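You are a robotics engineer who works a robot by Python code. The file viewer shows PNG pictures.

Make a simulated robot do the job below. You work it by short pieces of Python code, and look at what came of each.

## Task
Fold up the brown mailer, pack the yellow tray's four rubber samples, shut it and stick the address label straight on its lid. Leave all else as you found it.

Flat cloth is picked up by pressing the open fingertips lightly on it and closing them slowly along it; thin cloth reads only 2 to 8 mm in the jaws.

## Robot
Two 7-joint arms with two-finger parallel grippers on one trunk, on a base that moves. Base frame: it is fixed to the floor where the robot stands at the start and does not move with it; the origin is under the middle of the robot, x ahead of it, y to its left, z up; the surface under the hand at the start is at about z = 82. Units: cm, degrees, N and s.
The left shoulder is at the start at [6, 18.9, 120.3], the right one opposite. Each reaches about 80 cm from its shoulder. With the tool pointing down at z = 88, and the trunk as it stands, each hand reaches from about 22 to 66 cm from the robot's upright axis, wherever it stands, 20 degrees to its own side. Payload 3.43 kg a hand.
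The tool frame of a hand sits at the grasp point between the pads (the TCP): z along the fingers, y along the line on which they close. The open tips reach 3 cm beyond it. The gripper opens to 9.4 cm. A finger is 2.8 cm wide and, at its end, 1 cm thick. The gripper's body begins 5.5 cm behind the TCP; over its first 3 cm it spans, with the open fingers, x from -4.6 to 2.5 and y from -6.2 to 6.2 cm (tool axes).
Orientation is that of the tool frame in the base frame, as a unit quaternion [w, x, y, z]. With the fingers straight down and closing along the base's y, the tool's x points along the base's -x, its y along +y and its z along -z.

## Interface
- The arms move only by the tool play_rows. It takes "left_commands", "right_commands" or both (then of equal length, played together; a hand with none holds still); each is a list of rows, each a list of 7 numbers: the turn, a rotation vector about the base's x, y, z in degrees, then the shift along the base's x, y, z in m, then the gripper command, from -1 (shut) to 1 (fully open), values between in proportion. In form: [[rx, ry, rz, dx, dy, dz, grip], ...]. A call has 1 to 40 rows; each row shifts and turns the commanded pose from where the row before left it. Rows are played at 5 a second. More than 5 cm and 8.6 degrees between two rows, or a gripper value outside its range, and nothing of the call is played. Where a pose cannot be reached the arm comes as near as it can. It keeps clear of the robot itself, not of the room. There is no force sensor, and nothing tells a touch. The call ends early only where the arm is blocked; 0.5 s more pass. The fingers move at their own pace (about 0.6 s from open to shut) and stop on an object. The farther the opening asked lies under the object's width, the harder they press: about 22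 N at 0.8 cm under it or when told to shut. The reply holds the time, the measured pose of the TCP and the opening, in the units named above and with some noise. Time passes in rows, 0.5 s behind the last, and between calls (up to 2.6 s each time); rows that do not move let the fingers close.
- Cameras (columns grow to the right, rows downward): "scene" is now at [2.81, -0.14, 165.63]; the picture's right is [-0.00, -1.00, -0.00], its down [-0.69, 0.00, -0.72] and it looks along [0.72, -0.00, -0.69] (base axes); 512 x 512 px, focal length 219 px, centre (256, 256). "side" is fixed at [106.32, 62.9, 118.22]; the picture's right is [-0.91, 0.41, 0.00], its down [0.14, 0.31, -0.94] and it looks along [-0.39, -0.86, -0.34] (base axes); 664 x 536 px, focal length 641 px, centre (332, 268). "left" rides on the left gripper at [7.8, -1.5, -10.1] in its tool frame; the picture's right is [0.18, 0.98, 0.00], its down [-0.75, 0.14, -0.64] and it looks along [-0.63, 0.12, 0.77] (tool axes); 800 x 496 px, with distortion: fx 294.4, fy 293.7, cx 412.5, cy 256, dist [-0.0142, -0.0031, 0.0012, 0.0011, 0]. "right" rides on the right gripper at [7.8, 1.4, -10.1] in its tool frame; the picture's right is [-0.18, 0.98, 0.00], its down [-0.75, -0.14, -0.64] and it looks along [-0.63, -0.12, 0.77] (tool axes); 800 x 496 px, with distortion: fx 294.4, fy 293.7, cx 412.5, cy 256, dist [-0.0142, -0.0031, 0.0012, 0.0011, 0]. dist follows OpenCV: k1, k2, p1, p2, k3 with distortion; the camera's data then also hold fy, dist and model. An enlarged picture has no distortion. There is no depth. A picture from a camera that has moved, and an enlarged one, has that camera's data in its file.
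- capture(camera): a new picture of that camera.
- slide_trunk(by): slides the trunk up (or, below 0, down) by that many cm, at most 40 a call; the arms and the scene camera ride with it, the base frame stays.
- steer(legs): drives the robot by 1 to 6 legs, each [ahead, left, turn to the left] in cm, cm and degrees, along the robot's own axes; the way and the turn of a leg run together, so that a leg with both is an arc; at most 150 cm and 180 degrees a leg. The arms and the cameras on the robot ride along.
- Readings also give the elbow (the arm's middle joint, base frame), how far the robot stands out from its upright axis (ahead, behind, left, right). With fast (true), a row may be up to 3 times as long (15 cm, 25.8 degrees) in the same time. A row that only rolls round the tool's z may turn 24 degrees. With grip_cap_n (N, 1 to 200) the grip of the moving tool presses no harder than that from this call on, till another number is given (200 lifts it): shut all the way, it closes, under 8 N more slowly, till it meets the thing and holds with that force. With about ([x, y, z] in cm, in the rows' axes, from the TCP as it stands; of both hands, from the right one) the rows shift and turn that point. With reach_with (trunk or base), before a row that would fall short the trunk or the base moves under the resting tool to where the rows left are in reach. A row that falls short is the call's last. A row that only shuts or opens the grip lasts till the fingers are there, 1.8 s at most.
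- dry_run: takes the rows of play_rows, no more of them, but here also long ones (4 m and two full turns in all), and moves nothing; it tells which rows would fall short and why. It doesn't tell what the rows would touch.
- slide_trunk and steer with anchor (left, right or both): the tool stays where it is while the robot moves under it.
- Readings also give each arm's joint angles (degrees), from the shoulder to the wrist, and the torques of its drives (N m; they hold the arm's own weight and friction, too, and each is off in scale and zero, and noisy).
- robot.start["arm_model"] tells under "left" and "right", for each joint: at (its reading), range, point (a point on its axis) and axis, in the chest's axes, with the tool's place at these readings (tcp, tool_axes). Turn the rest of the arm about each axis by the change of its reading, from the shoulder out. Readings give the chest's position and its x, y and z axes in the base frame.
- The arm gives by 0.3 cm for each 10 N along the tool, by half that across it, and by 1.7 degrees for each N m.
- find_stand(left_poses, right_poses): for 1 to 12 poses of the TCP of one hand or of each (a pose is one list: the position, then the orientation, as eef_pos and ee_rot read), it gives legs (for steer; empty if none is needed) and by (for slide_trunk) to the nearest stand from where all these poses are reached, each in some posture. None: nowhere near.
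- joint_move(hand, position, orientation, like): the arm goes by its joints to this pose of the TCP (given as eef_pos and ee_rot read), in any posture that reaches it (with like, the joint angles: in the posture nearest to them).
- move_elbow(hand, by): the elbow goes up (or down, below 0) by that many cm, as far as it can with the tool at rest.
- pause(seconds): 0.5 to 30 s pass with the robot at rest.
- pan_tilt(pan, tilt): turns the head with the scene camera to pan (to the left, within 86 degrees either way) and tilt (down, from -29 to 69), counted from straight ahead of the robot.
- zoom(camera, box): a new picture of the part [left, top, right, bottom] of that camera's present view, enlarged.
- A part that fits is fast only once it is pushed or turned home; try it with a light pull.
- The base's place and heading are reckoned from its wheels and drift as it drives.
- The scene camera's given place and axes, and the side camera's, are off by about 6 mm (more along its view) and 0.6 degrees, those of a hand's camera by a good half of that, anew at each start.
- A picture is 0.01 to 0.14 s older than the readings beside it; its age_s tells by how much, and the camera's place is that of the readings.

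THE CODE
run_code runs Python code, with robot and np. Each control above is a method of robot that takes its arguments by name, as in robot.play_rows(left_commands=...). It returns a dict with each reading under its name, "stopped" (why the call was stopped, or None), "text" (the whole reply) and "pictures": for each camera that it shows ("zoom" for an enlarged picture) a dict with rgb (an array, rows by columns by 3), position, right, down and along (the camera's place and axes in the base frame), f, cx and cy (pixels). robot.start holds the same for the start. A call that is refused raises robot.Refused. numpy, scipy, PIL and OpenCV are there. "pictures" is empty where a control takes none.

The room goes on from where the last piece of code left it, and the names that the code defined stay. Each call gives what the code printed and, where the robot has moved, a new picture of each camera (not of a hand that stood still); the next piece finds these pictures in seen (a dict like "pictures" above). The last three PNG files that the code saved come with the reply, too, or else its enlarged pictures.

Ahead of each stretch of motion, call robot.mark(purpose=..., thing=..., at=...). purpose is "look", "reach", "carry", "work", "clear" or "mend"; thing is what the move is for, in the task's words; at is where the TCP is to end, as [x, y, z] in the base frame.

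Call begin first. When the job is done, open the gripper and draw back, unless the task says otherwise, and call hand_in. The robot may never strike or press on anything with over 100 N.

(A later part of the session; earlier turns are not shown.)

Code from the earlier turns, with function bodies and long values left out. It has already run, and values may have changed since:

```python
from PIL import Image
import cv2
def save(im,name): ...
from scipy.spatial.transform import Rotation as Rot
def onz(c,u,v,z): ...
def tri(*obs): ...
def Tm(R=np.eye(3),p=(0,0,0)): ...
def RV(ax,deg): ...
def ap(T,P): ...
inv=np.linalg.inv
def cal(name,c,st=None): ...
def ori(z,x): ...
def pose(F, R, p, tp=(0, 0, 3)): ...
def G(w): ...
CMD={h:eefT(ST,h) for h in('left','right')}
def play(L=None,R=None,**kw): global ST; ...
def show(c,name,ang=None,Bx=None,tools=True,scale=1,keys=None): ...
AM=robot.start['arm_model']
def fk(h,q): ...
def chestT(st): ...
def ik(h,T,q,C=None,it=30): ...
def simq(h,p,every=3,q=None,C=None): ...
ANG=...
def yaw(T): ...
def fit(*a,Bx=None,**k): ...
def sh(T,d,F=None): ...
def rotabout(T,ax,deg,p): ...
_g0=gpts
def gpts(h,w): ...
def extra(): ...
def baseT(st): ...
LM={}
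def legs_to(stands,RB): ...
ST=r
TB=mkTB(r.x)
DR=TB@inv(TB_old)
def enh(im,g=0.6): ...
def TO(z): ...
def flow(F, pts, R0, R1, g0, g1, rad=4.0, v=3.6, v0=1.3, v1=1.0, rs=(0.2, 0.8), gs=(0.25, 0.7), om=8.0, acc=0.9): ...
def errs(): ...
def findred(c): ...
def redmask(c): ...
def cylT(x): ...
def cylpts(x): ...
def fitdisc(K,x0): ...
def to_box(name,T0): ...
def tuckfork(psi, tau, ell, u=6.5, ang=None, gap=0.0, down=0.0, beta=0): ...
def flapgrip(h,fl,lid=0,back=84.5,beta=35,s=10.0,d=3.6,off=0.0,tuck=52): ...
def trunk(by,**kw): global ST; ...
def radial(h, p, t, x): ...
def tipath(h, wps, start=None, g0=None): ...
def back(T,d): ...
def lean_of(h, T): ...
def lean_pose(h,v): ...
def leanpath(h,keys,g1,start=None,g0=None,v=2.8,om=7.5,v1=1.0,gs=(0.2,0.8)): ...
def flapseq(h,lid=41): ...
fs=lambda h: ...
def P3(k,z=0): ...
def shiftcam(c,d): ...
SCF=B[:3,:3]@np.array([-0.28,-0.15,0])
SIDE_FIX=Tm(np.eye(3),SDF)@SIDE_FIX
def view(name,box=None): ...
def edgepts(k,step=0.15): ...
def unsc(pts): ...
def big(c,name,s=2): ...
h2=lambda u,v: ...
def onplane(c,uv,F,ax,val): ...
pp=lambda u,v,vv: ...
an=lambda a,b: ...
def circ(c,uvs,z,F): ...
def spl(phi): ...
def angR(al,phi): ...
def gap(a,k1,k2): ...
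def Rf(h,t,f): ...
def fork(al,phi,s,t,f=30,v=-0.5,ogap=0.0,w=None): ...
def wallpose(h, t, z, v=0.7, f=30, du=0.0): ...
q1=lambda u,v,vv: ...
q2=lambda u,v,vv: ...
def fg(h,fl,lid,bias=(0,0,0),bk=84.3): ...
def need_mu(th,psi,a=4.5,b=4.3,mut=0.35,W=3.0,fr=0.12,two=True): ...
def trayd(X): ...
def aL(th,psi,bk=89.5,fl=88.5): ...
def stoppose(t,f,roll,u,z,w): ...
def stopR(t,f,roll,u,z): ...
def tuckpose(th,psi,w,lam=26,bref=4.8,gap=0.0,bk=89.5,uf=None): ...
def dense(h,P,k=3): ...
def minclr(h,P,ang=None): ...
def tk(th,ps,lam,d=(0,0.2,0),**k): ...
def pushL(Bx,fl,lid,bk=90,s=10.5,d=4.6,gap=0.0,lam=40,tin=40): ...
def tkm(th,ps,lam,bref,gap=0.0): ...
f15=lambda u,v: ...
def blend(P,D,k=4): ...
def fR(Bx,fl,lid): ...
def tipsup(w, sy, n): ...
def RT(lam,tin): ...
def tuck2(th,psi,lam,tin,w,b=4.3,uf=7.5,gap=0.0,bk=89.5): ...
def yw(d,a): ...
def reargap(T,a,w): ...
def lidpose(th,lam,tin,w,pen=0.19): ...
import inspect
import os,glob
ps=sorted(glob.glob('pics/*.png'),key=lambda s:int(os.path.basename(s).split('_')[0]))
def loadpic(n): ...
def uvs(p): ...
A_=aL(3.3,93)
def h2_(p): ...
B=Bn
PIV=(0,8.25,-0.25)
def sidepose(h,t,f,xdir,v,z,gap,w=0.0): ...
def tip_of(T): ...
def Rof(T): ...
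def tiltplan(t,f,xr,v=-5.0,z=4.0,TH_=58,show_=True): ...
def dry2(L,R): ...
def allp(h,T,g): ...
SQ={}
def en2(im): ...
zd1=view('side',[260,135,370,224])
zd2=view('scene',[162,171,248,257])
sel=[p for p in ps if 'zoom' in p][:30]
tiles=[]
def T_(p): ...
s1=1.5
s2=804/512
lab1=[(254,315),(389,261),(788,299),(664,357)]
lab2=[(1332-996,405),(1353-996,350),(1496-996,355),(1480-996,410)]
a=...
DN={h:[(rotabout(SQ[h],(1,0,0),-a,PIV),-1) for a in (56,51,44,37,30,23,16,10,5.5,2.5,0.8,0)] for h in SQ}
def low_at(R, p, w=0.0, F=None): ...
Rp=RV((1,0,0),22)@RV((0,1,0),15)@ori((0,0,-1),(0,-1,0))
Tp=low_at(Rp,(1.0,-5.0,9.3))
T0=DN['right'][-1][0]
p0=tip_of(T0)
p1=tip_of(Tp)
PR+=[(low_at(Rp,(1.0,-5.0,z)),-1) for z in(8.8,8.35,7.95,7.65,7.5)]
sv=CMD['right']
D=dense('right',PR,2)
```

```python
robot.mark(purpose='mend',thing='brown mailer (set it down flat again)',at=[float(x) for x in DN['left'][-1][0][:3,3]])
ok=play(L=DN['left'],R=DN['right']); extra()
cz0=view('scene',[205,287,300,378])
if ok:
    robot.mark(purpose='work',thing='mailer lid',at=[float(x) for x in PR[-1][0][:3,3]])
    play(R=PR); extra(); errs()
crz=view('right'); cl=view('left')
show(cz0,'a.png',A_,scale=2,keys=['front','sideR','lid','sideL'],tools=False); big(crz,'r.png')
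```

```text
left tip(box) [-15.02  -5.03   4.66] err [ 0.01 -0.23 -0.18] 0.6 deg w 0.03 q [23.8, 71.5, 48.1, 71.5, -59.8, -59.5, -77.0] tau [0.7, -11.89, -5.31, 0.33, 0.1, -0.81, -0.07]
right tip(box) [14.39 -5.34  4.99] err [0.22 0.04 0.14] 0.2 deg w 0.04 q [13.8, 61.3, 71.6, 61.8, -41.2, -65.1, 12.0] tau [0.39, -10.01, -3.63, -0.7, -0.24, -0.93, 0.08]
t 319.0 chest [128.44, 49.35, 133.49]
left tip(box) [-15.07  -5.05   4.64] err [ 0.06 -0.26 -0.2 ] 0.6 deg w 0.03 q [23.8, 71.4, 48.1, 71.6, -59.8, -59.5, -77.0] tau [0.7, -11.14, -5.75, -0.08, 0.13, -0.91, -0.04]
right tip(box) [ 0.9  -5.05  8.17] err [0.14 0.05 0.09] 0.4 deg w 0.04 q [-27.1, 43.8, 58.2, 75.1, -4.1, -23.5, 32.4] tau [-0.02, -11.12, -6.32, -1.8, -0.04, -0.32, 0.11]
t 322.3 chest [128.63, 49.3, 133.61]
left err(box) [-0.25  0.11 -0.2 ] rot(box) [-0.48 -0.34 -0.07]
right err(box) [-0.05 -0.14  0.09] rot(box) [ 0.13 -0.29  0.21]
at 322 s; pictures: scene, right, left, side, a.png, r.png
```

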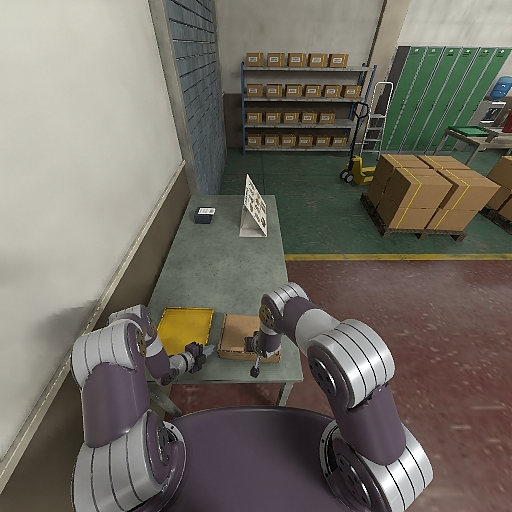

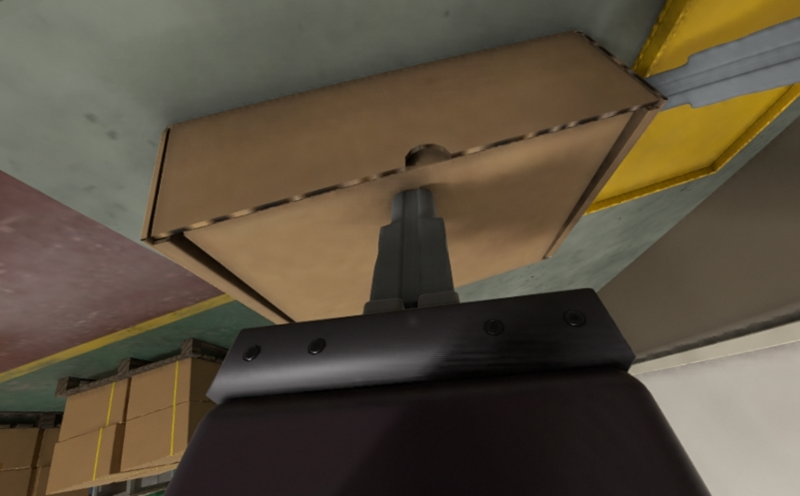

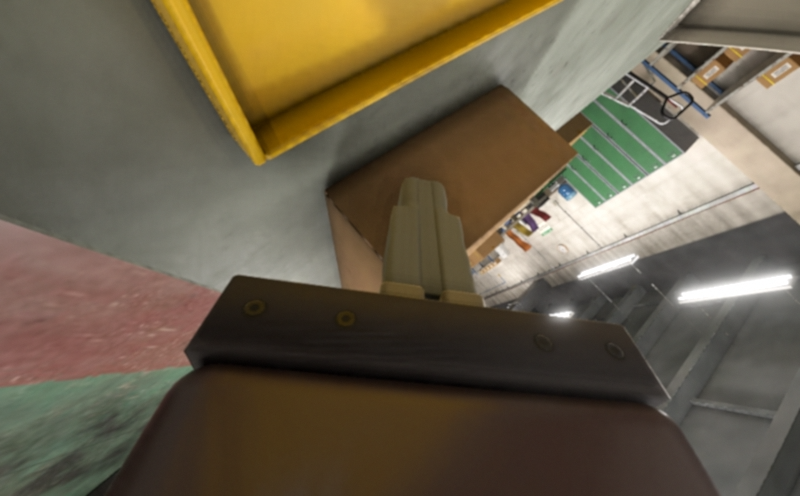

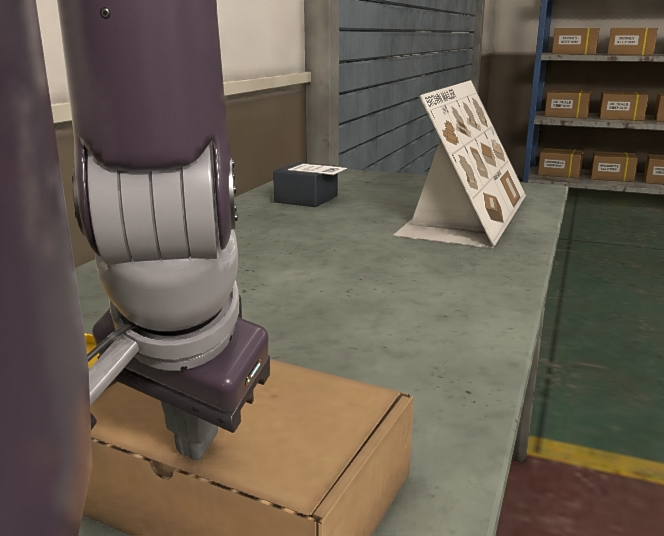

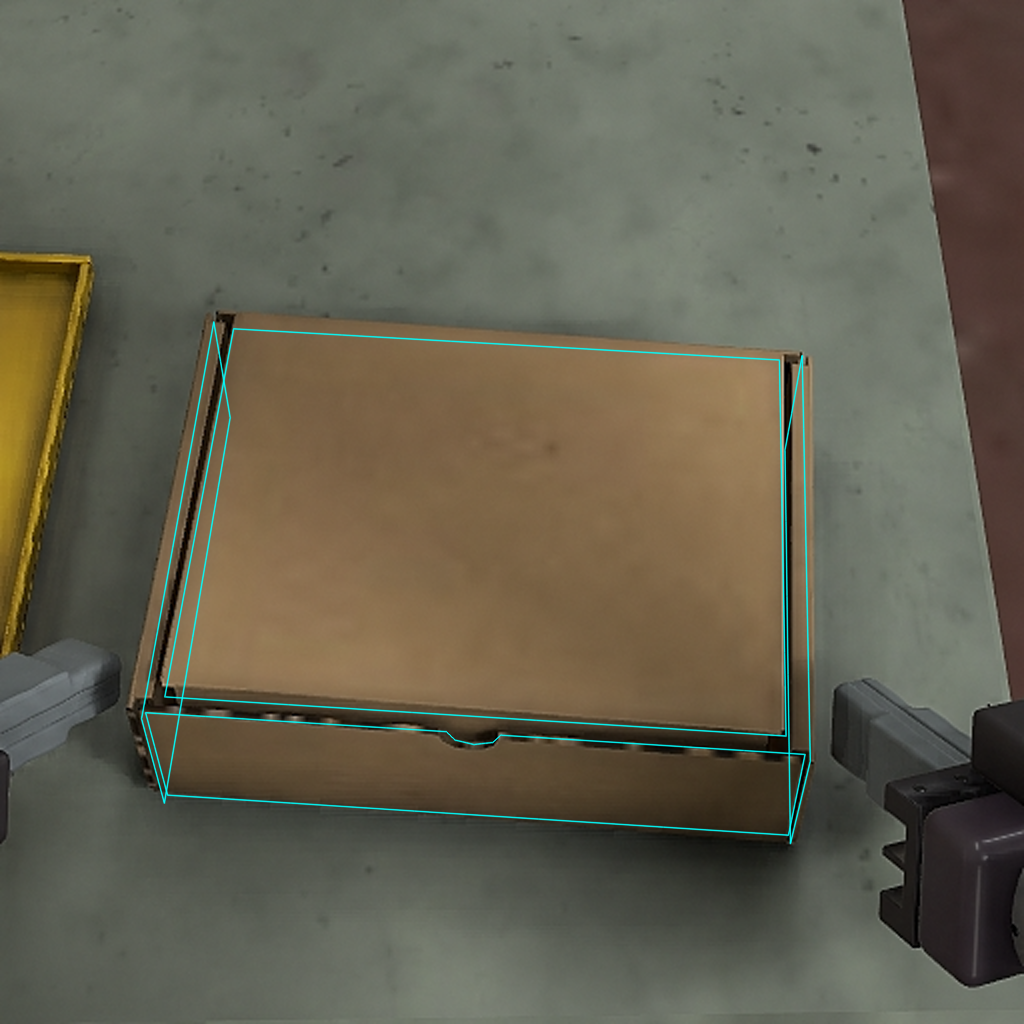

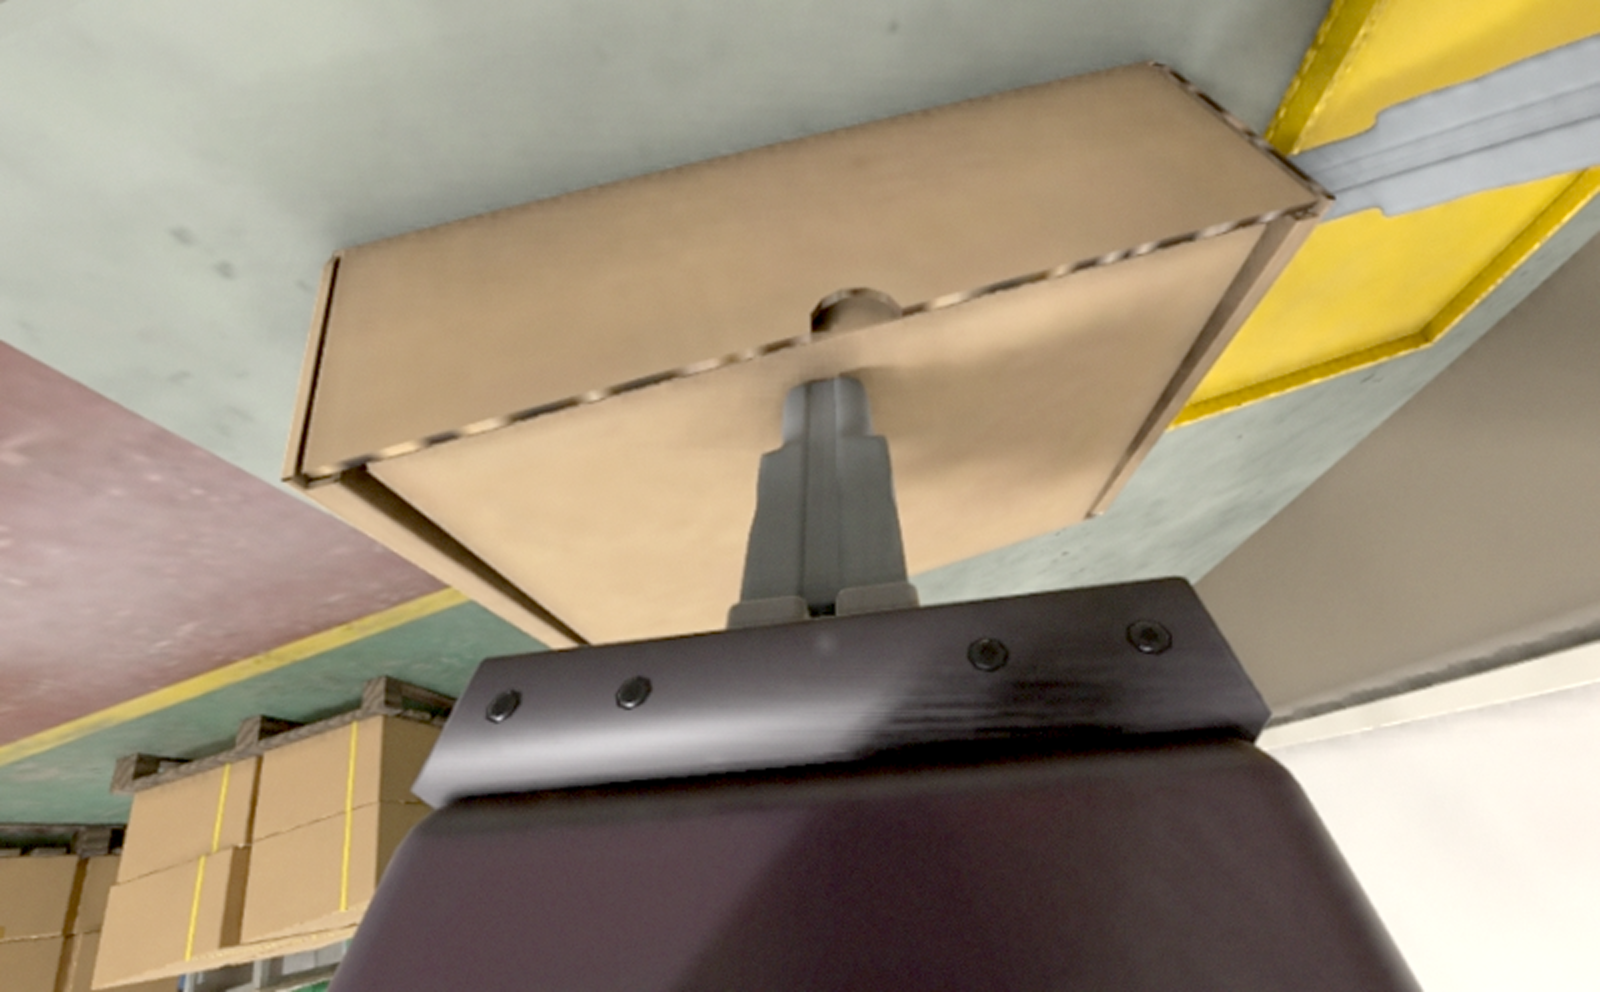

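```python
print(ST['text'])
zc1=view('side',[380,70,540,255]); zc2=view('scene',[210,165,296,251]); z3=view('side',[230,380,430,536])
big(zc1,'a.png',2); big(zc2,'b.png',2); big(z3,'c.png',1.5)
print(zc1['rgb'].shape)
for h in('left','right'): print(h,{k:(np.array(v).round(1).tolist()) for k,v in AM[h].items()})
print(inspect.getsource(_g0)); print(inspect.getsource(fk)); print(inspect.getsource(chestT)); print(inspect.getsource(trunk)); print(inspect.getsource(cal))
```

```text
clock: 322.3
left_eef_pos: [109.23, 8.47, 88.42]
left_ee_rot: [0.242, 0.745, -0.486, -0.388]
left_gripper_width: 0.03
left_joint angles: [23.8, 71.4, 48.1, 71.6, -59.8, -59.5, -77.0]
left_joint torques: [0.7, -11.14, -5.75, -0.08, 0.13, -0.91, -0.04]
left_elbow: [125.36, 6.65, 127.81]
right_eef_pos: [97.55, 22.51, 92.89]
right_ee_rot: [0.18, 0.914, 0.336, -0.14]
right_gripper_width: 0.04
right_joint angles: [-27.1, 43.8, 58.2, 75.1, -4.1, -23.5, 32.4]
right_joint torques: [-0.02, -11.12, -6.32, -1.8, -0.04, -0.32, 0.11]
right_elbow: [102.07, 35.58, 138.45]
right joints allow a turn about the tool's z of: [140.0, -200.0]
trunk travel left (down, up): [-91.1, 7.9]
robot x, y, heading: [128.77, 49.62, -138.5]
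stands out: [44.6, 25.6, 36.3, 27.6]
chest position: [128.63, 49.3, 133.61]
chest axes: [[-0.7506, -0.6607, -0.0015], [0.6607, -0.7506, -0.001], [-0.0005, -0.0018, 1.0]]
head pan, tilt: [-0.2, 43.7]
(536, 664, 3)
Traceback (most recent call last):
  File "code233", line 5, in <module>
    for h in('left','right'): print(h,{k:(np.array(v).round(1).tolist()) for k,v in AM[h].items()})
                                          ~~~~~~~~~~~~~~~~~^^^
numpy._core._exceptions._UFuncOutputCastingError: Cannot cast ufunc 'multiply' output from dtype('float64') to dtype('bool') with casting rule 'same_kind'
at 322 s; pictures: a.png, b.png, c.png
```

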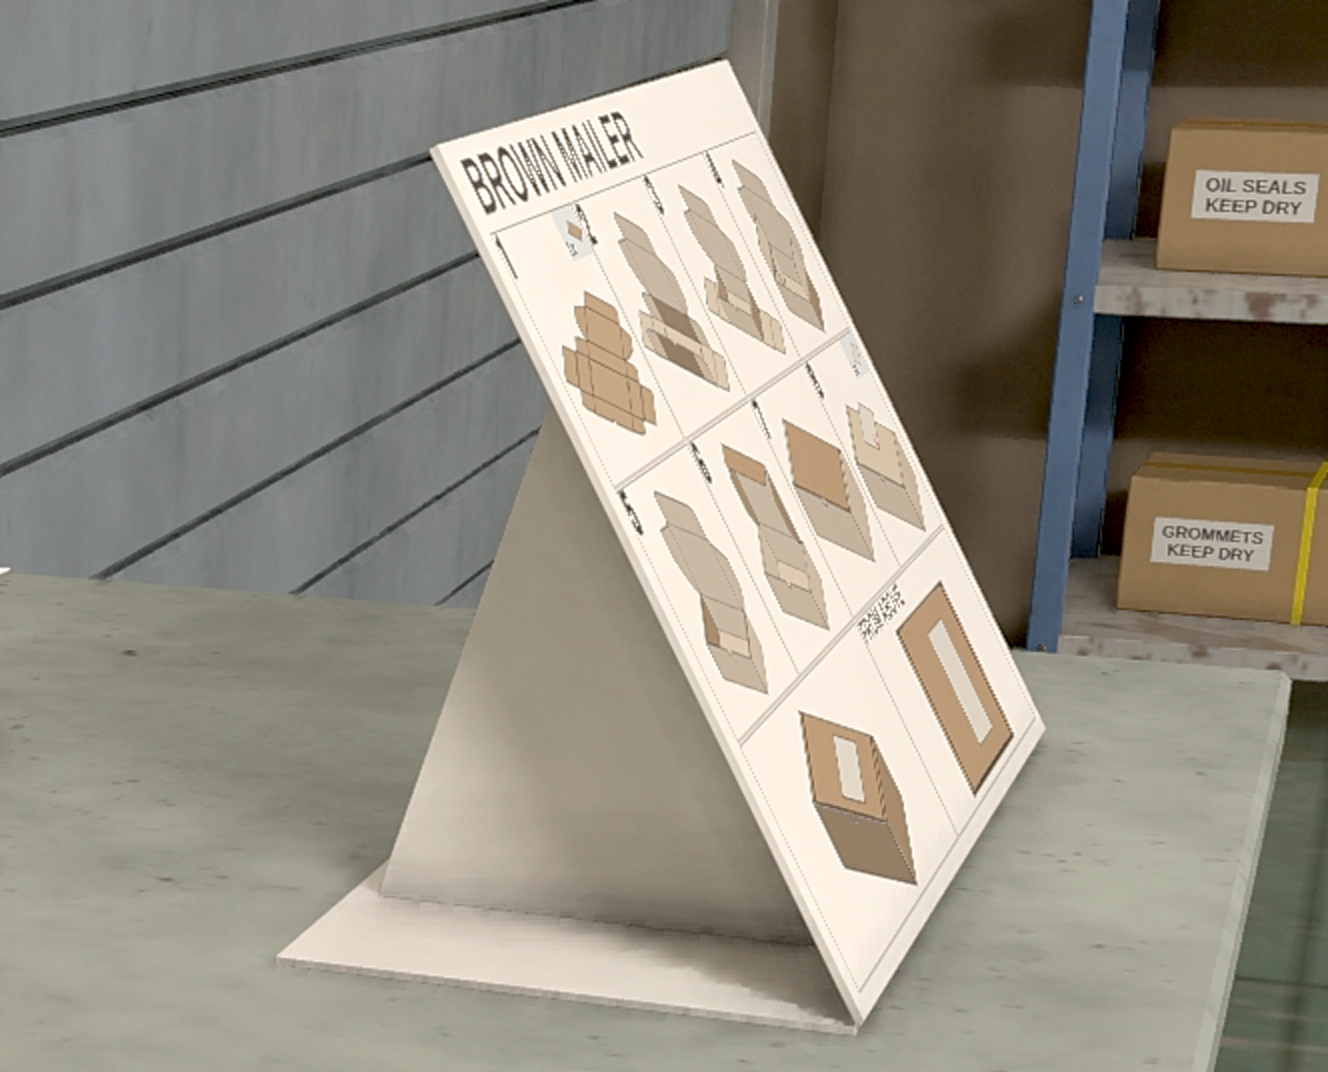

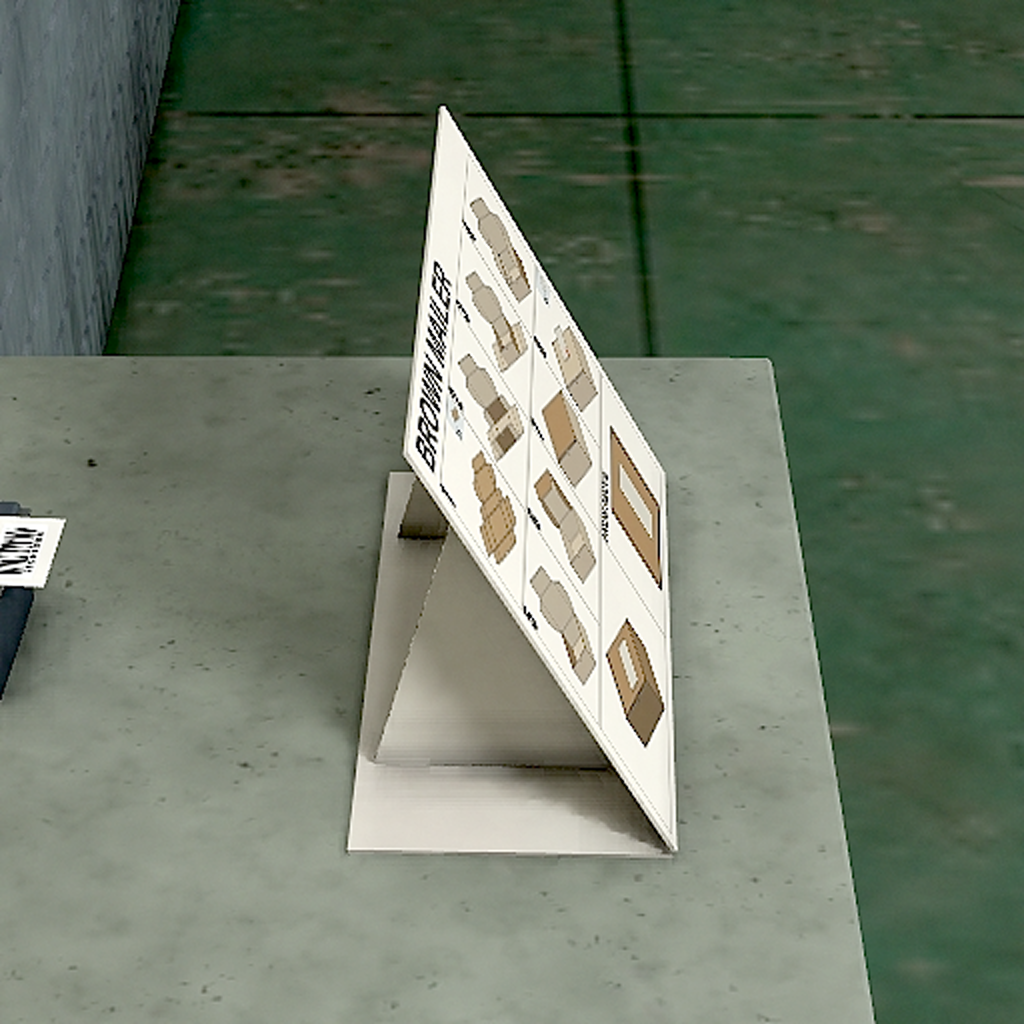

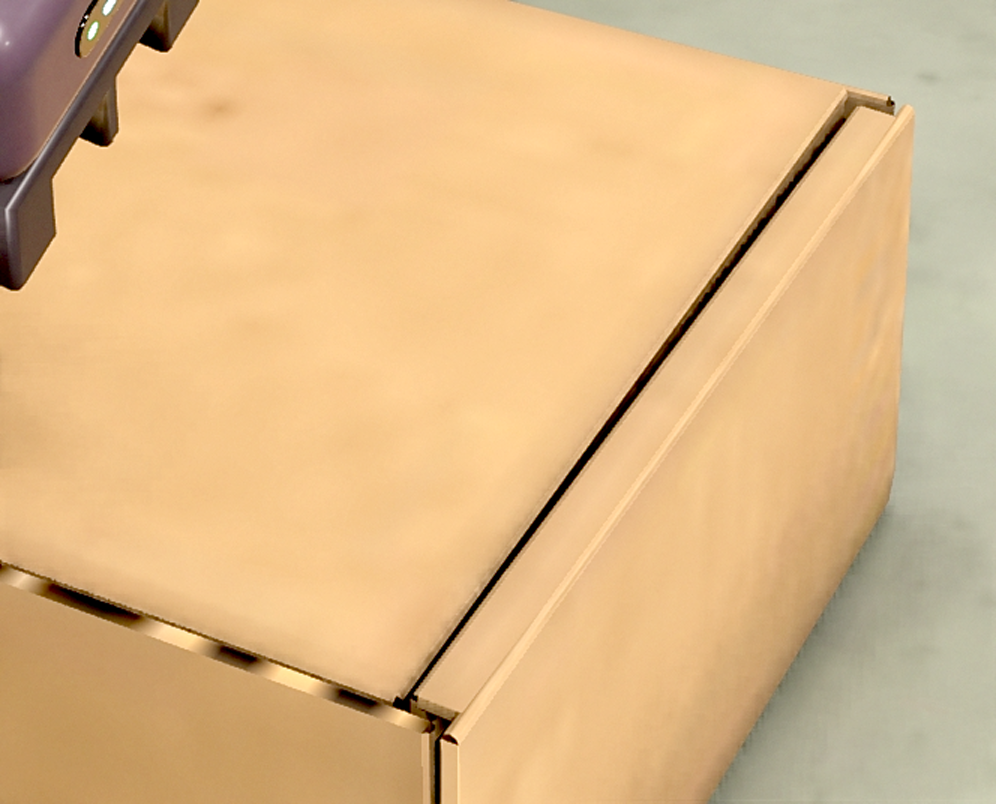

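```python
z0=TB[2,3]
P2=lambda p:((p[0]+.5)/2-.5,(p[1]+.5)/2-.5)
for n,a,b in [('baseRL',(277,963),(347,852)),('baseFL',(858,1032),(676,855)),('baseFR',(1046,728),(666,472)),('gusset',(381,895),(374,762))]:
    print(n,T_(onz(zc1,*P2(a),z0)),T_(onz(zc2,*P2(b),z0)))
print('baseRR',T_(onz(zc2,*P2((388,472)),z0)),'tableFR',T_(onz(zc2,*P2((769,358)),z0)),T_(onz(zc1,*P2((1288,674)),z0)))
for n,a,b,x in [('topL',(430,150),(404,456),44.0),('topR',(728,60),(442,106),83.5),('gussetTop',(548,404),(448,527),51.5)]:
    print(n,onplane(zc1,P2(a),TB,0,x),onplane(zc2,P2(b),TB,0,x),T_(tri((zc1,*P2(a)),(zc2,*P2(b)))[0]))
for k,v in AM['left'].items(): print(k,v)
print({k:(X.min(0).round(1),X.max(0).round(1)) for k,X in gpts('left',0).items()})
```

```text
baseRL [43.5  29.52  0.  ] [44.09 29.93  0.  ]
baseFL [43.14 10.53  0.  ] [43.74 10.63  0.  ]
baseFR [86.96  9.15  0.  ] [86.49  9.21  0.  ]
gusset [52.64 28.41  0.  ] [52.8  28.64  0.  ]
baseRR [86.48 28.79  0.  ] tableFR [102.76   0.71   0.  ] [101.29   0.26   0.  ]
topL [44.   25.72 26.22] [44.   25.81 26.25] [44.13 25.78 26.19]
topR [83.5  23.64 26.53] [83.5  24.41 27.58] [86.71 24.34 26.26]
gussetTop [51.5  23.24 17.6 ] [51.5  23.8  17.35] [51.54 23.53 17.48]
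at [-3.18, 23.0, 22.55, 101.65, 0.0, 32.79, 3.18]
range [[-129.0, 129.0], [-18.0, 155.0], [-26.0, 95.0], [2.0, 147.0], [-164.0, 164.0], [-115.0, 55.0], [-172.0, 172.0]]
point [[5.89, 18.95, -9.97], [5.88, 18.96, 0.03], [12.06, 18.63, 14.65], [25.8, 17.87, 23.31], [33.39, 17.44, 17.92], [43.36, 16.88, 2.47], [43.36, 16.87, -4.53]]
axis [[-0.001, 0.0006, 1.0], [0.0555, 0.9985, -0.0006], [0.0555, 0.9985, -0.0006], [0.0555, 0.9985, -0.0006], [-0.5416, 0.0306, 0.8401], [0.0556, 0.9985, -0.0006], [-0.001, 0.0006, 1.0]]
slides [False, False, False, False, False, False, False]
tcp [43.38, 16.87, -18.03]
tool_axes [[-1.0, 0.0, -0.001], [0.0, 1.0, -0.0006], [0.001, -0.0006, -1.0]]
{'f+': (array([-1.5, -0.2, -5.5]), array([1.5, 1.5, 3. ])), 'f-': (array([-1.5, -1.5, -5.5]), array([1.5, 0.2, 3. ])), 'body': (array([ -4.6,  -5.2, -10.3]), array([ 2.5,  5.2, -5.5])), 'wrist': (array([ -4.4,  -4.4, -25. ]), array([  4.4,   4.4, -10.3])), 'cam': (array([  3.5,  -3.5, -13.5]), array([10.8,  0.3, -9.1]))}
at 322 s; pictures: none, as the robot has not moved
```

```python
from scipy.spatial import cKDTree
def quadpts(a,b,c,d,n=40):
    a,b,c,d=map(np.array,(a,b,c,d)); s=np.linspace(0,1,n)
    return np.array([(1-t)*((1-u)*a+u*b)+t*((1-u)*d+u*c) for u in s for t in s])
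CARD=np.vstack([quadpts((43.5,10.5,0),(86.7,9.2,0),(86.8,24.3,26.3),(44,25.8,26.3),60),quadpts((43.4,10.5,.3),(86.7,9.2,.3),(86.6,28.8,.3),(43.8,29.8,.3),40),
  quadpts((52.7,11,0),(52.7,28.6,0),(52.7,22.5,21),(52.7,22.4,21),25),quadpts((77.6,10,0),(77.6,27.8,0),(77.6,21.7,21),(77.6,21.6,21),25)])
KC=cKDTree(CARD)
def armcaps(h,q,C):
    T,ax,pt=fk(h,q); pt=ap(C,pt); T=C@T
    segs={'sh':(pt[0]-[0,0,4],pt[1],7.5),'u1':(pt[1],pt[2],7),'u2':(pt[2],pt[3],6.5),'fa':(pt[3],pt[5],4.8),'wj':(pt[5]-1.5*C[:3,:3]@ax[5],pt[5]+1.5*C[:3,:3]@ax[5],4.6),'wr':(pt[5],ap(T,[0,0,-12]),4.4)}
    return {k:(np.linspace(a,b,15),r) for k,(a,b,r) in segs.items()},T
def armclr(h,q,C,g=-1,F=None):
    F=TB if F is None else F
    caps,T=armcaps(h,q,C); o={}
    for k,(X,r) in caps.items():
        Q=ap(inv(F),X); o[k]=(KC.query(Q)[0].min()-r, (tabd(Q)).min()-r)
    Q=ap(inv(F),allp(h,T,g)); o['hand']=(KC.query(Q)[0].min(),tabd(Q).min())
    return o
def tabd(Q):
    a=np.stack([np.abs(Q[:,0]-28)-74.8,np.abs(Q[:,1]-37.2)-37.2,Q[:,2]],1)
    return np.linalg.norm(np.maximum(a,0),axis=1)+np.minimum(a.max(1),0)
def chest_at(x,y,hd,z): return TB@Tm(RV((0,0,1),hd),(x,y,z))
LAB=Tm(RV((0,0,1),-2.0),(61.2,48.75,7.05))   # barcode-left corner, in TB
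def gripT(gam,pitch,corner=(1.55,1.8),backoff=0.0,dz=0.0,Lb=None):
    d=np.array([np.cos(np.radians(gam))*np.cos(np.radians(pitch)),np.sin(np.radians(gam))*np.cos(np.radians(pitch)),-np.sin(np.radians(pitch))])
    R=ori(d,(-np.sin(np.radians(gam)),np.cos(np.radians(gam)),0))
    p=np.array([corner[0],corner[1],dz])-d*backoff
    return (TB@LAB if Lb is None else Lb)@Tm(R,p-R@np.array([1.4,0,3]))
for gam in (30,35,40,45):
  for yr in (-27,-24):
    for zc in (30,36):
        best=None
        for xr in np.arange(8,40,2.0):
            C=chest_at(xr,yr,40,zc); T=gripT(gam,2)
            w=ap(inv(C)@T,[0,0,-20.5]); D=np.linalg.norm(w-[5.88,18.96,0])
            if D>57.6: continue
            q,e=ik('left',T,[15,85,20,35,-30,-35,-60],C,it=60)
            o=armclr('left',q,C); m=min(v[0] for v in o.values())
            if e<0.1 and (best is None or m>best[0]): best=(m,xr,D,q.round(0),min(v[1] for v in o.values()))
        print(gam,yr,zc,best)
```

```text
30 -27 30 (np.float64(3.9383051805512475), np.float64(26.0), np.float64(57.34262892291343), array([ 23.,  88.,  15.,  29., -47., -51., -57.]), np.float64(2.1500984263685154))
30 -27 36 (np.float64(1.4205395598244346), np.float64(34.0), np.float64(57.12345176238192), array([ 31.,  93.,  18.,  27., -52., -59., -59.]), np.float64(2.153000123535449))
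30 -24 30 (np.float64(5.118763714554265), np.float64(22.0), np.float64(56.806040794636516), array([ 17.,  85.,  18.,  30., -40., -49., -62.]), np.float64(2.1522908622204397))
30 -24 36 (np.float64(4.014509990400515), np.float64(26.0), np.float64(57.59480242570478), array([ 21.,  96.,  16.,  25., -43., -53., -62.]), np.float64(2.150504322543611))
35 -27 30 (np.float64(3.2633528254656285), np.float64(24.0), np.float64(57.399246674536144), array([ 19.,  88.,  16.,  28., -37., -46., -63.]), np.float64(2.1517135462636787))
35 -27 36 (np.float64(1.4830308078036643), np.float64(30.0), np.float64(57.45872878013316), array([ 25.,  95.,  17.,  25., -41., -53., -64.]), np.float64(2.150480542728502))
35 -24 30 (np.float64(4.371654840385952), np.float64(20.0), np.float64(57.17345374847384), array([ 13.,  87.,  18.,  28., -30., -44., -68.]), np.float64(2.150987547604217))
35 -24 36 (np.float64(2.6143879104840835), np.float64(26.0), np.float64(56.8122857113981), array([ 19.,  92.,  22.,  26., -33., -52., -69.]), np.float64(2.156353191710423))
40 -27 30 (np.float64(1.8309409314995193), np.float64(24.0), np.float64(56.79340092027167), array([ 17.,  85.,  20.,  28., -27., -45., -71.]), np.float64(2.1506526358800784))
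40 -27 36 (np.float64(0.8259131347914694), np.float64(28.0), np.float64(57.552157245240615), array([ 20.,  95.,  18.,  23., -31., -48., -70.]), np.float64(2.155486831471734))
40 -24 30 (np.float64(3.0277122603847637), np.float64(20.0), np.float64(56.74078690621699), array([ 11.,  85.,  22.,  27., -20., -43., -76.]), np.float64(2.1508568604317446))
40 -24 36 (np.float64(1.955613821394759), np.float64(24.0), np.float64(57.221301228012194), array([ 15.,  94.,  21.,  23., -23., -47., -75.]), np.float64(2.152435158023124))
45 -27 30 (np.float64(1.1006500730906144), np.float64(22.0), np.float64(57.514423117312624), array([ 13.,  89.,  19.,  22., -15., -39., -78.]), np.float64(2.1528996298539056))
45 -27 36 (np.float64(-0.6446793073228108), np.float64(28.0), np.float64(57.08054224861646), array([ 18.,  93.,  22.,  23., -21., -47., -76.]), np.float64(2.152749610394693))
45 -24 30 (np.float64(1.6503080356467539), np.float64(20.0), np.float64(56.54292442636116), array([  9.,  83.,  25.,  24.,  -9., -41., -83.]), np.float64(2.153883976235676))
45 -24 36 (np.float64(0.5129970335141474), np.float64(24.0), np.float64(56.92516761428436), array([ 12.,  92.,  24.,  21., -13., -46., -81.]), np.float64(2.1541973911907917))
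at 322 s; pictures: none, as the robot has not moved
```

```python
RB=baseT(ST); RBt=RB@Tm(np.eye(3),(0,0,TB[2,3]))   # robot frame with z=0 at the table top
print('robot in TB',T_(RB[:3,3]),yaw(inv(TB)@RB))
STAND=(20.0,-24.5,40.0); Cs=chest_at(*STAND,29.0)
Rs=TB@Tm(RV((0,0,1),STAND[2]),(STAND[0],STAND[1],0))
Tg=gripT(35,2); Rg_rob=(inv(Rs)@Tg)[:3,:3]
TLt=pose(RBt,Rg_rob,(48,33,33.5))
p0=ap(inv(RBt)@CMD['left'],[0,0,3]); R0=(inv(RBt)@CMD['left'])[:3,:3]; print(p0)
PL=flow(RBt,[p0,p0+[0,2.0,12],(48,33,33.5)],R0,Rg_rob,-1,G(2.2),rad=8,rs=(0.2,0.95),gs=(0.4,0.8),v=4.0)
p0r=ap(inv(RBt)@CMD['right'],[0,0,3]); R0r=(inv(RBt)@CMD['right'])[:3,:3]; print(p0r)
Rr=RV((0,1,0),-18)@R0r
PRt=[(sh(CMD['right'],(0,0,d)),-1) for d in (0.5,1.3)]
PRt+=flow(RBt,[p0r+[0,0,1.3],p0r+[0,-1,10],(42,-17,27)],R0r,Rr,-1,-1,rad=7,rs=(0.2,0.95),v=3.6)
print(len(PL),len(PRt)); qL=simq('left',PL,3); qR=simq('right',PRt,3)
print(np.round(minclr('left',dense('left',PL,1),aL(0,90)),1),[round(float(trayd(allp('left',T,g)).min()),1) for T,g in PL])
dry2(PL,PRt)
L,tr=legs_to([(-79,-8,0),(-56,-33,12),(19,-29,40)],RB); print(np.round(L,1))
print('corner dist',np.hypot(tr[:,0]+46.7,tr[:,1]).min(),'min y beside table',tr[tr[:,0]>-46.7,1].max(),tr[:,1].min())
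XL=ap(inv(RB),allp('left',*PL[-1])); 
print('wall clr',min(79-(Rot.from_euler('z',h_,degrees=True).apply(XL)[:,1]+y_).max() for x_,y_,h_ in tr))
```

```text
robot in TB [-79.01  20.64 -81.98] 0.13282084219576046
[43.59 15.99  4.91]
[42.62  0.25  8.14]
12 12
0 [ 24.  67.  49.  75. -59. -60. -78.] 
3 [ 28.  48.  55.  90. -56. -66. -85.] 
6 [ 37.  37.  60.  96. -52. -82. -95.] 
9 [ 41.  34.  60.  95. -49. -92. -96.] 
11 [ 42.  32.  58.  96. -49. -92. -95.] 
0 [-26.  44.  58.  75.  -6. -23.  33.] 
3 [-25.  33.  58.  84.  -8. -21.  34.] 
6 [-15.  13.  63. 101. -11. -31.  26.] 
9 [  3.   4.  65. 110. -24. -40.  21.] 
11 [ 10.   2.  63. 112. -32. -40.  21.] 
[1.3 1.9 3.5 3.5 3.5 3.5 3.5 3.5 3.5 3.5 3.5 3.5] [3.2, 5.5, 8.7, 12.4, 15.7, 18.0, 19.9, 21.5, 22.9, 24.1, 25.1, 26.0]
every row is in reach
[[ -0.  -28.6  -0.1]
 [ 20.3 -27.3  12. ]
 [ 69.9 -29.6  28. ]]
corner dist 30.075347964025063 min y beside table -28.99997512280241 -35.823226932024596
wall clr 13.285226904778142
at 322 s; pictures: scene, side
```

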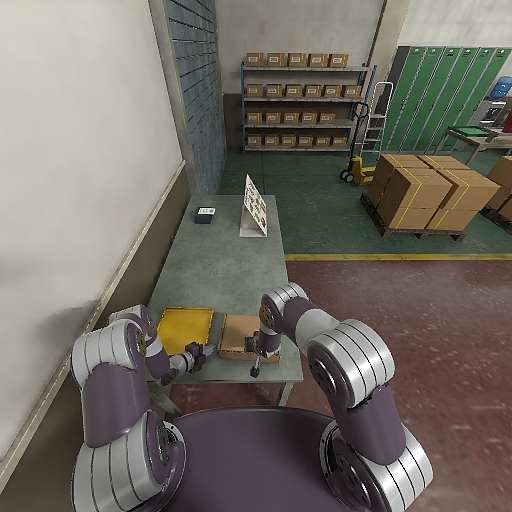

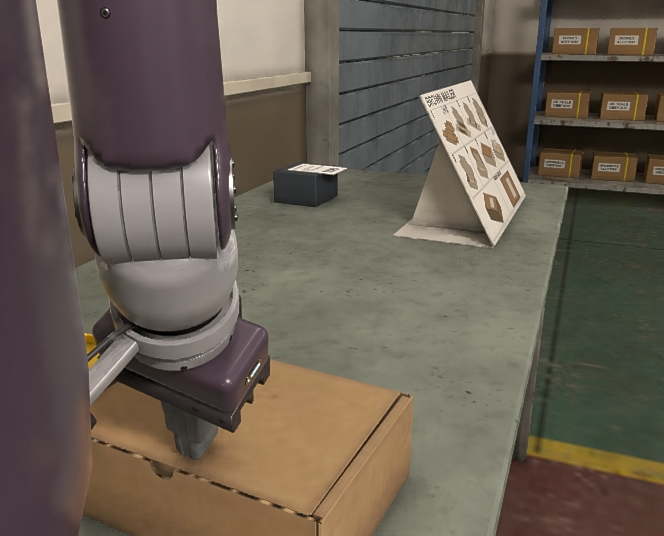

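```python
robot.mark(purpose='clear',thing='brown mailer',at=[float(x) for x in PRt[-1][0][:3,3]])
play(L=PL,R=PRt); extra()
z3=view('side',[60,320,430,536]); big(z3,'c.png',2)
cz=view('scene',[205,295,300,378]); big(cz,'a.png',2)
```

```text
left tip(box) [-32.14  -2.12  33.24] err [ 0.09  0.03 -0.19] 0.5 deg w 2.17 q [43.2, 31.1, 59.0, 95.1, -50.3, -91.1, -93.8] tau [0.03, -9.32, -8.16, -1.27, 0.36, -1.26, -0.1]
right tip(box) [18.11 -4.29 27.09] err [ 0.1  -0.03  0.15] 0.4 deg w 0.04 q [9.4, 1.7, 62.0, 113.6, -30.7, -40.3, 20.8] tau [-0.25, -7.17, -7.25, -2.48, 0.01, -0.9, 0.1]
t 325.9 chest [128.58, 49.38, 133.46]
at 326 s; pictures: scene, right, left, side, c.png, a.png
```

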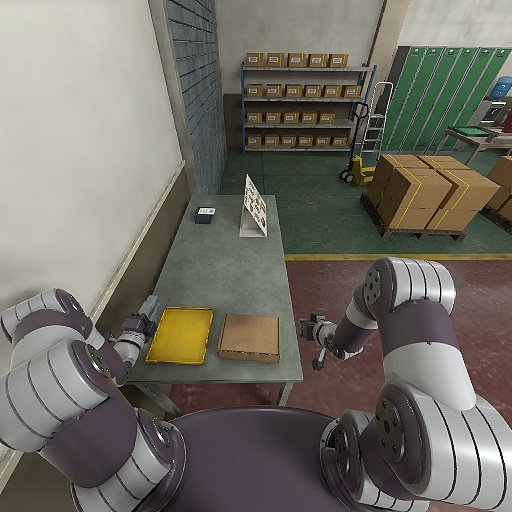

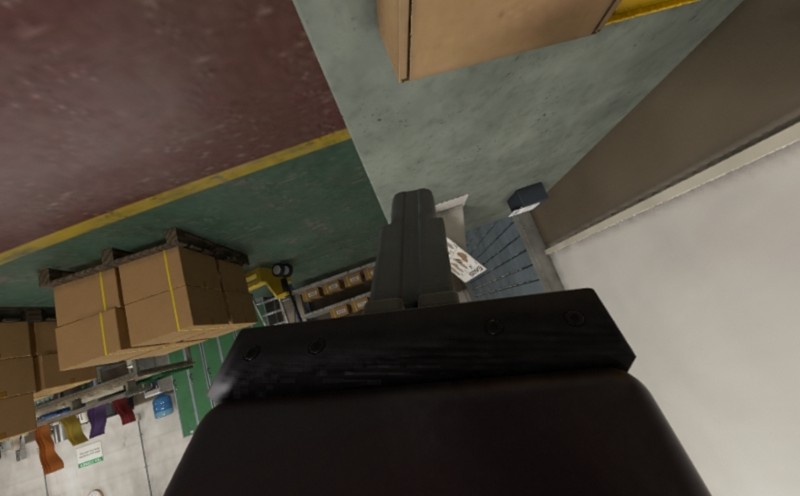

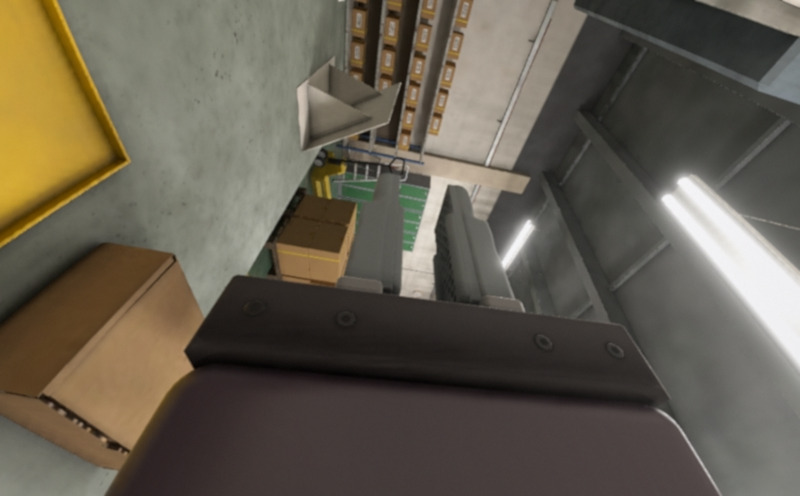

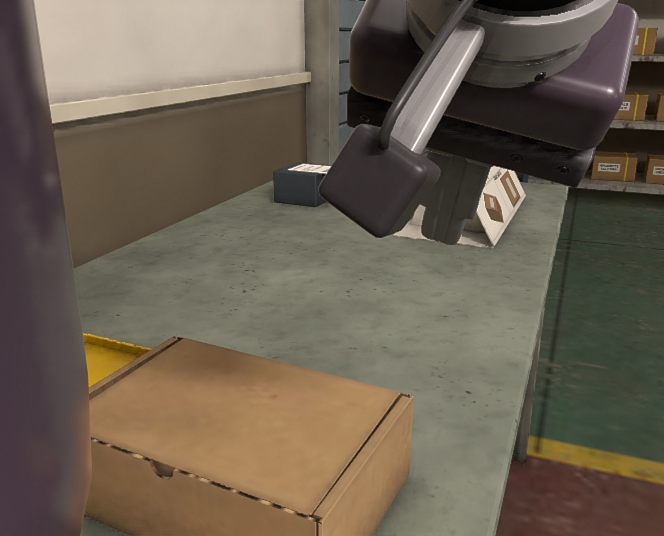

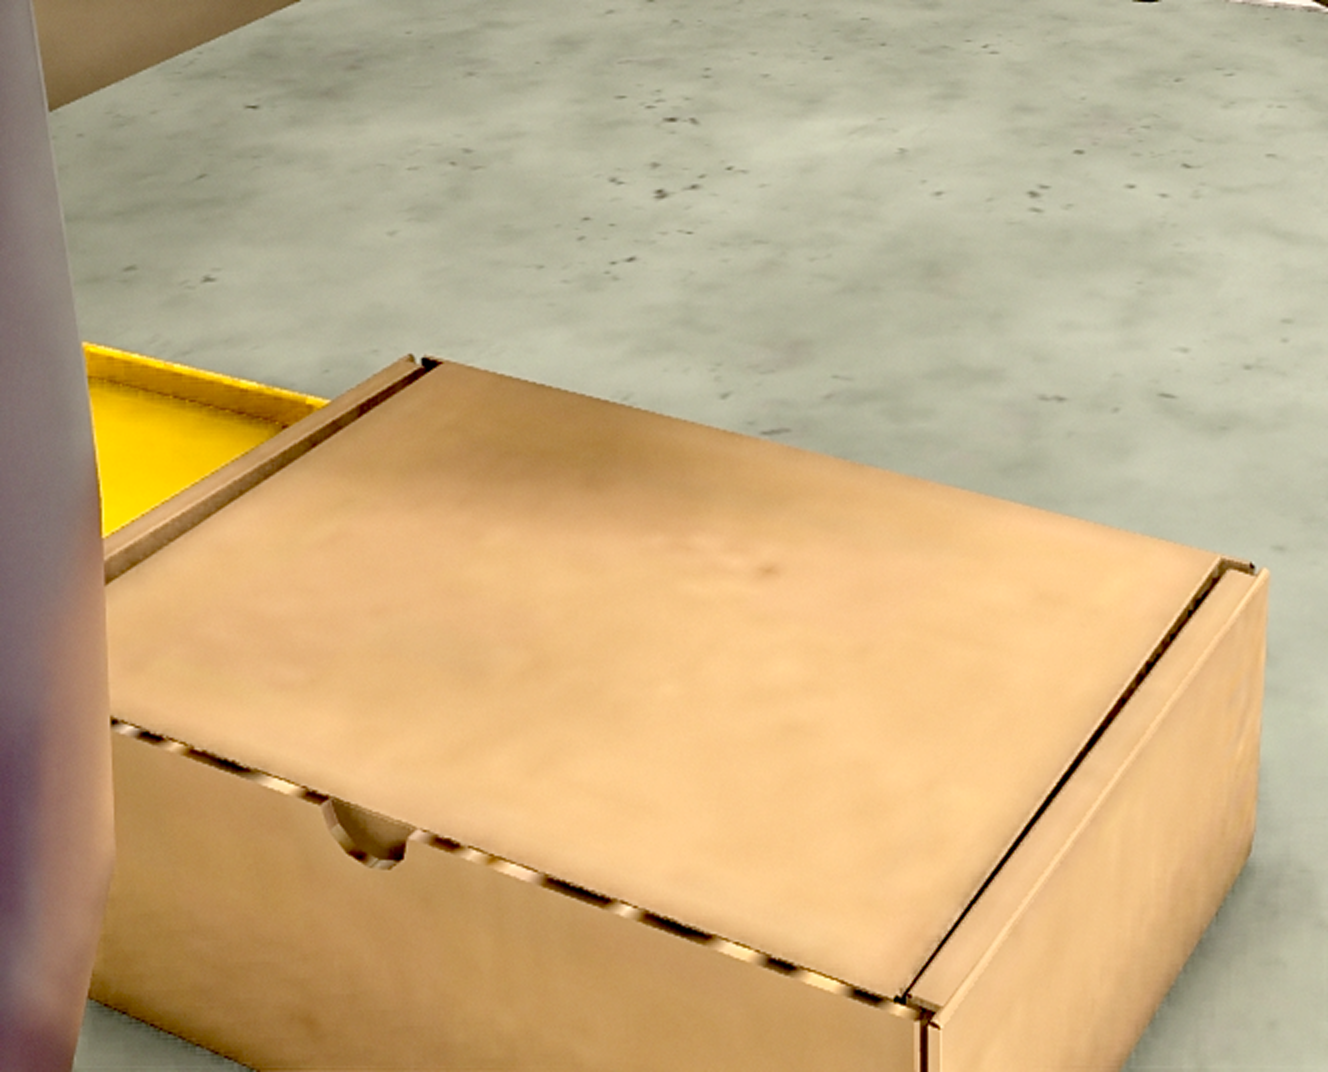

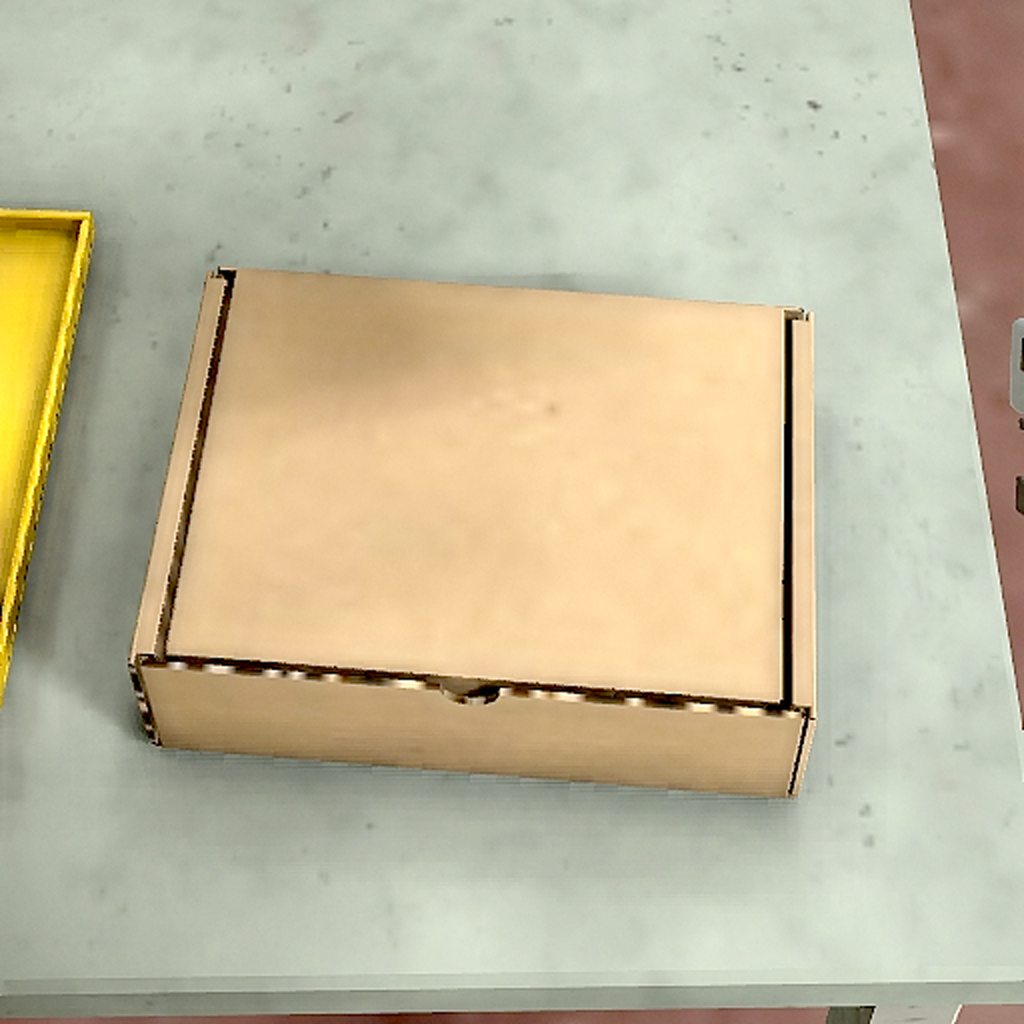

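```python
cz_shut=cz
pts=[(cz,'sideR',(20.52,8.32,-0.3),P2((814,313))),(cz,'sideR',(20.52,-8.32,-0.3),P2((817,717))),(cz,'sideR',(12.5,-8.32,-0.3),P2((798,797))),
     (cz,'sideL',(-20.52,8.32,-0.3),P2((206,274))),(cz,'sideL',(-20.52,-8.32,-0.3),P2((128,661))),(cz,'sideL',(-12.5,-8.32,-0.3),P2((150,743)))]
ANG.update(lid=91.2,tuck=91)
B,_=fit([],[],pts=unsc(pts),dof='xyr'); B_TB=inv(TB)@B; print(B_TB[:3,3],yaw(B_TB))
def drive(stands,**kw):
    global ST
    RB=baseT(ST); L,tr=legs_to(stands,RB); print(np.round(L,1),'corner',np.hypot(tr[:,0]+46.7,tr[:,1]).min().round(1))
    ST=robot.steer(legs=L,**kw)
    if ST['stopped']: print('STOPPED',ST['text'])
    D=baseT(ST)@inv(RB)
    for h in CMD: CMD[h]=D@CMD[h]
    r=inv(TB)@baseT(ST); print('robot in TB',r[:2,3],yaw(r),'t',ST['clock'],'stands out',ST['stands out'])
tgt=Rs@inv(RBt)@CMD['left']
robot.mark(purpose='reach',thing='address label',at=[float(x) for x in tgt[:3,3]])
drive([(-80,-10,0),(-56,-35,14)]); errs()
```

```text
fit xyr [-0.11  0.25 -0.85] {} [] pts [-1.6 -0.7 -1.8 -0.4 -2.4  0.9  2.1 -2.4  1.6  0.8  2.2  2.3]
[-31.16  21.65   0.05] -95.0585438692294
[[ -1.  -30.6  -0.1]
 [ 20.8 -27.8  14. ]] corner 32.0
robot in TB [-56.11 -35.95] 13.432820842195776 t 330.3 stands out [48.0, 25.8, 45.2, 27.4]
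left err(box) [ 0.   -0.32 -0.03] rot(box) [-0.26 -0.35 -0.18]
right err(box) [-0.14 -0.16  0.05] rot(box) [ 0.15 -0.56  0.17]
at 330 s; pictures: scene, right, left, side
```

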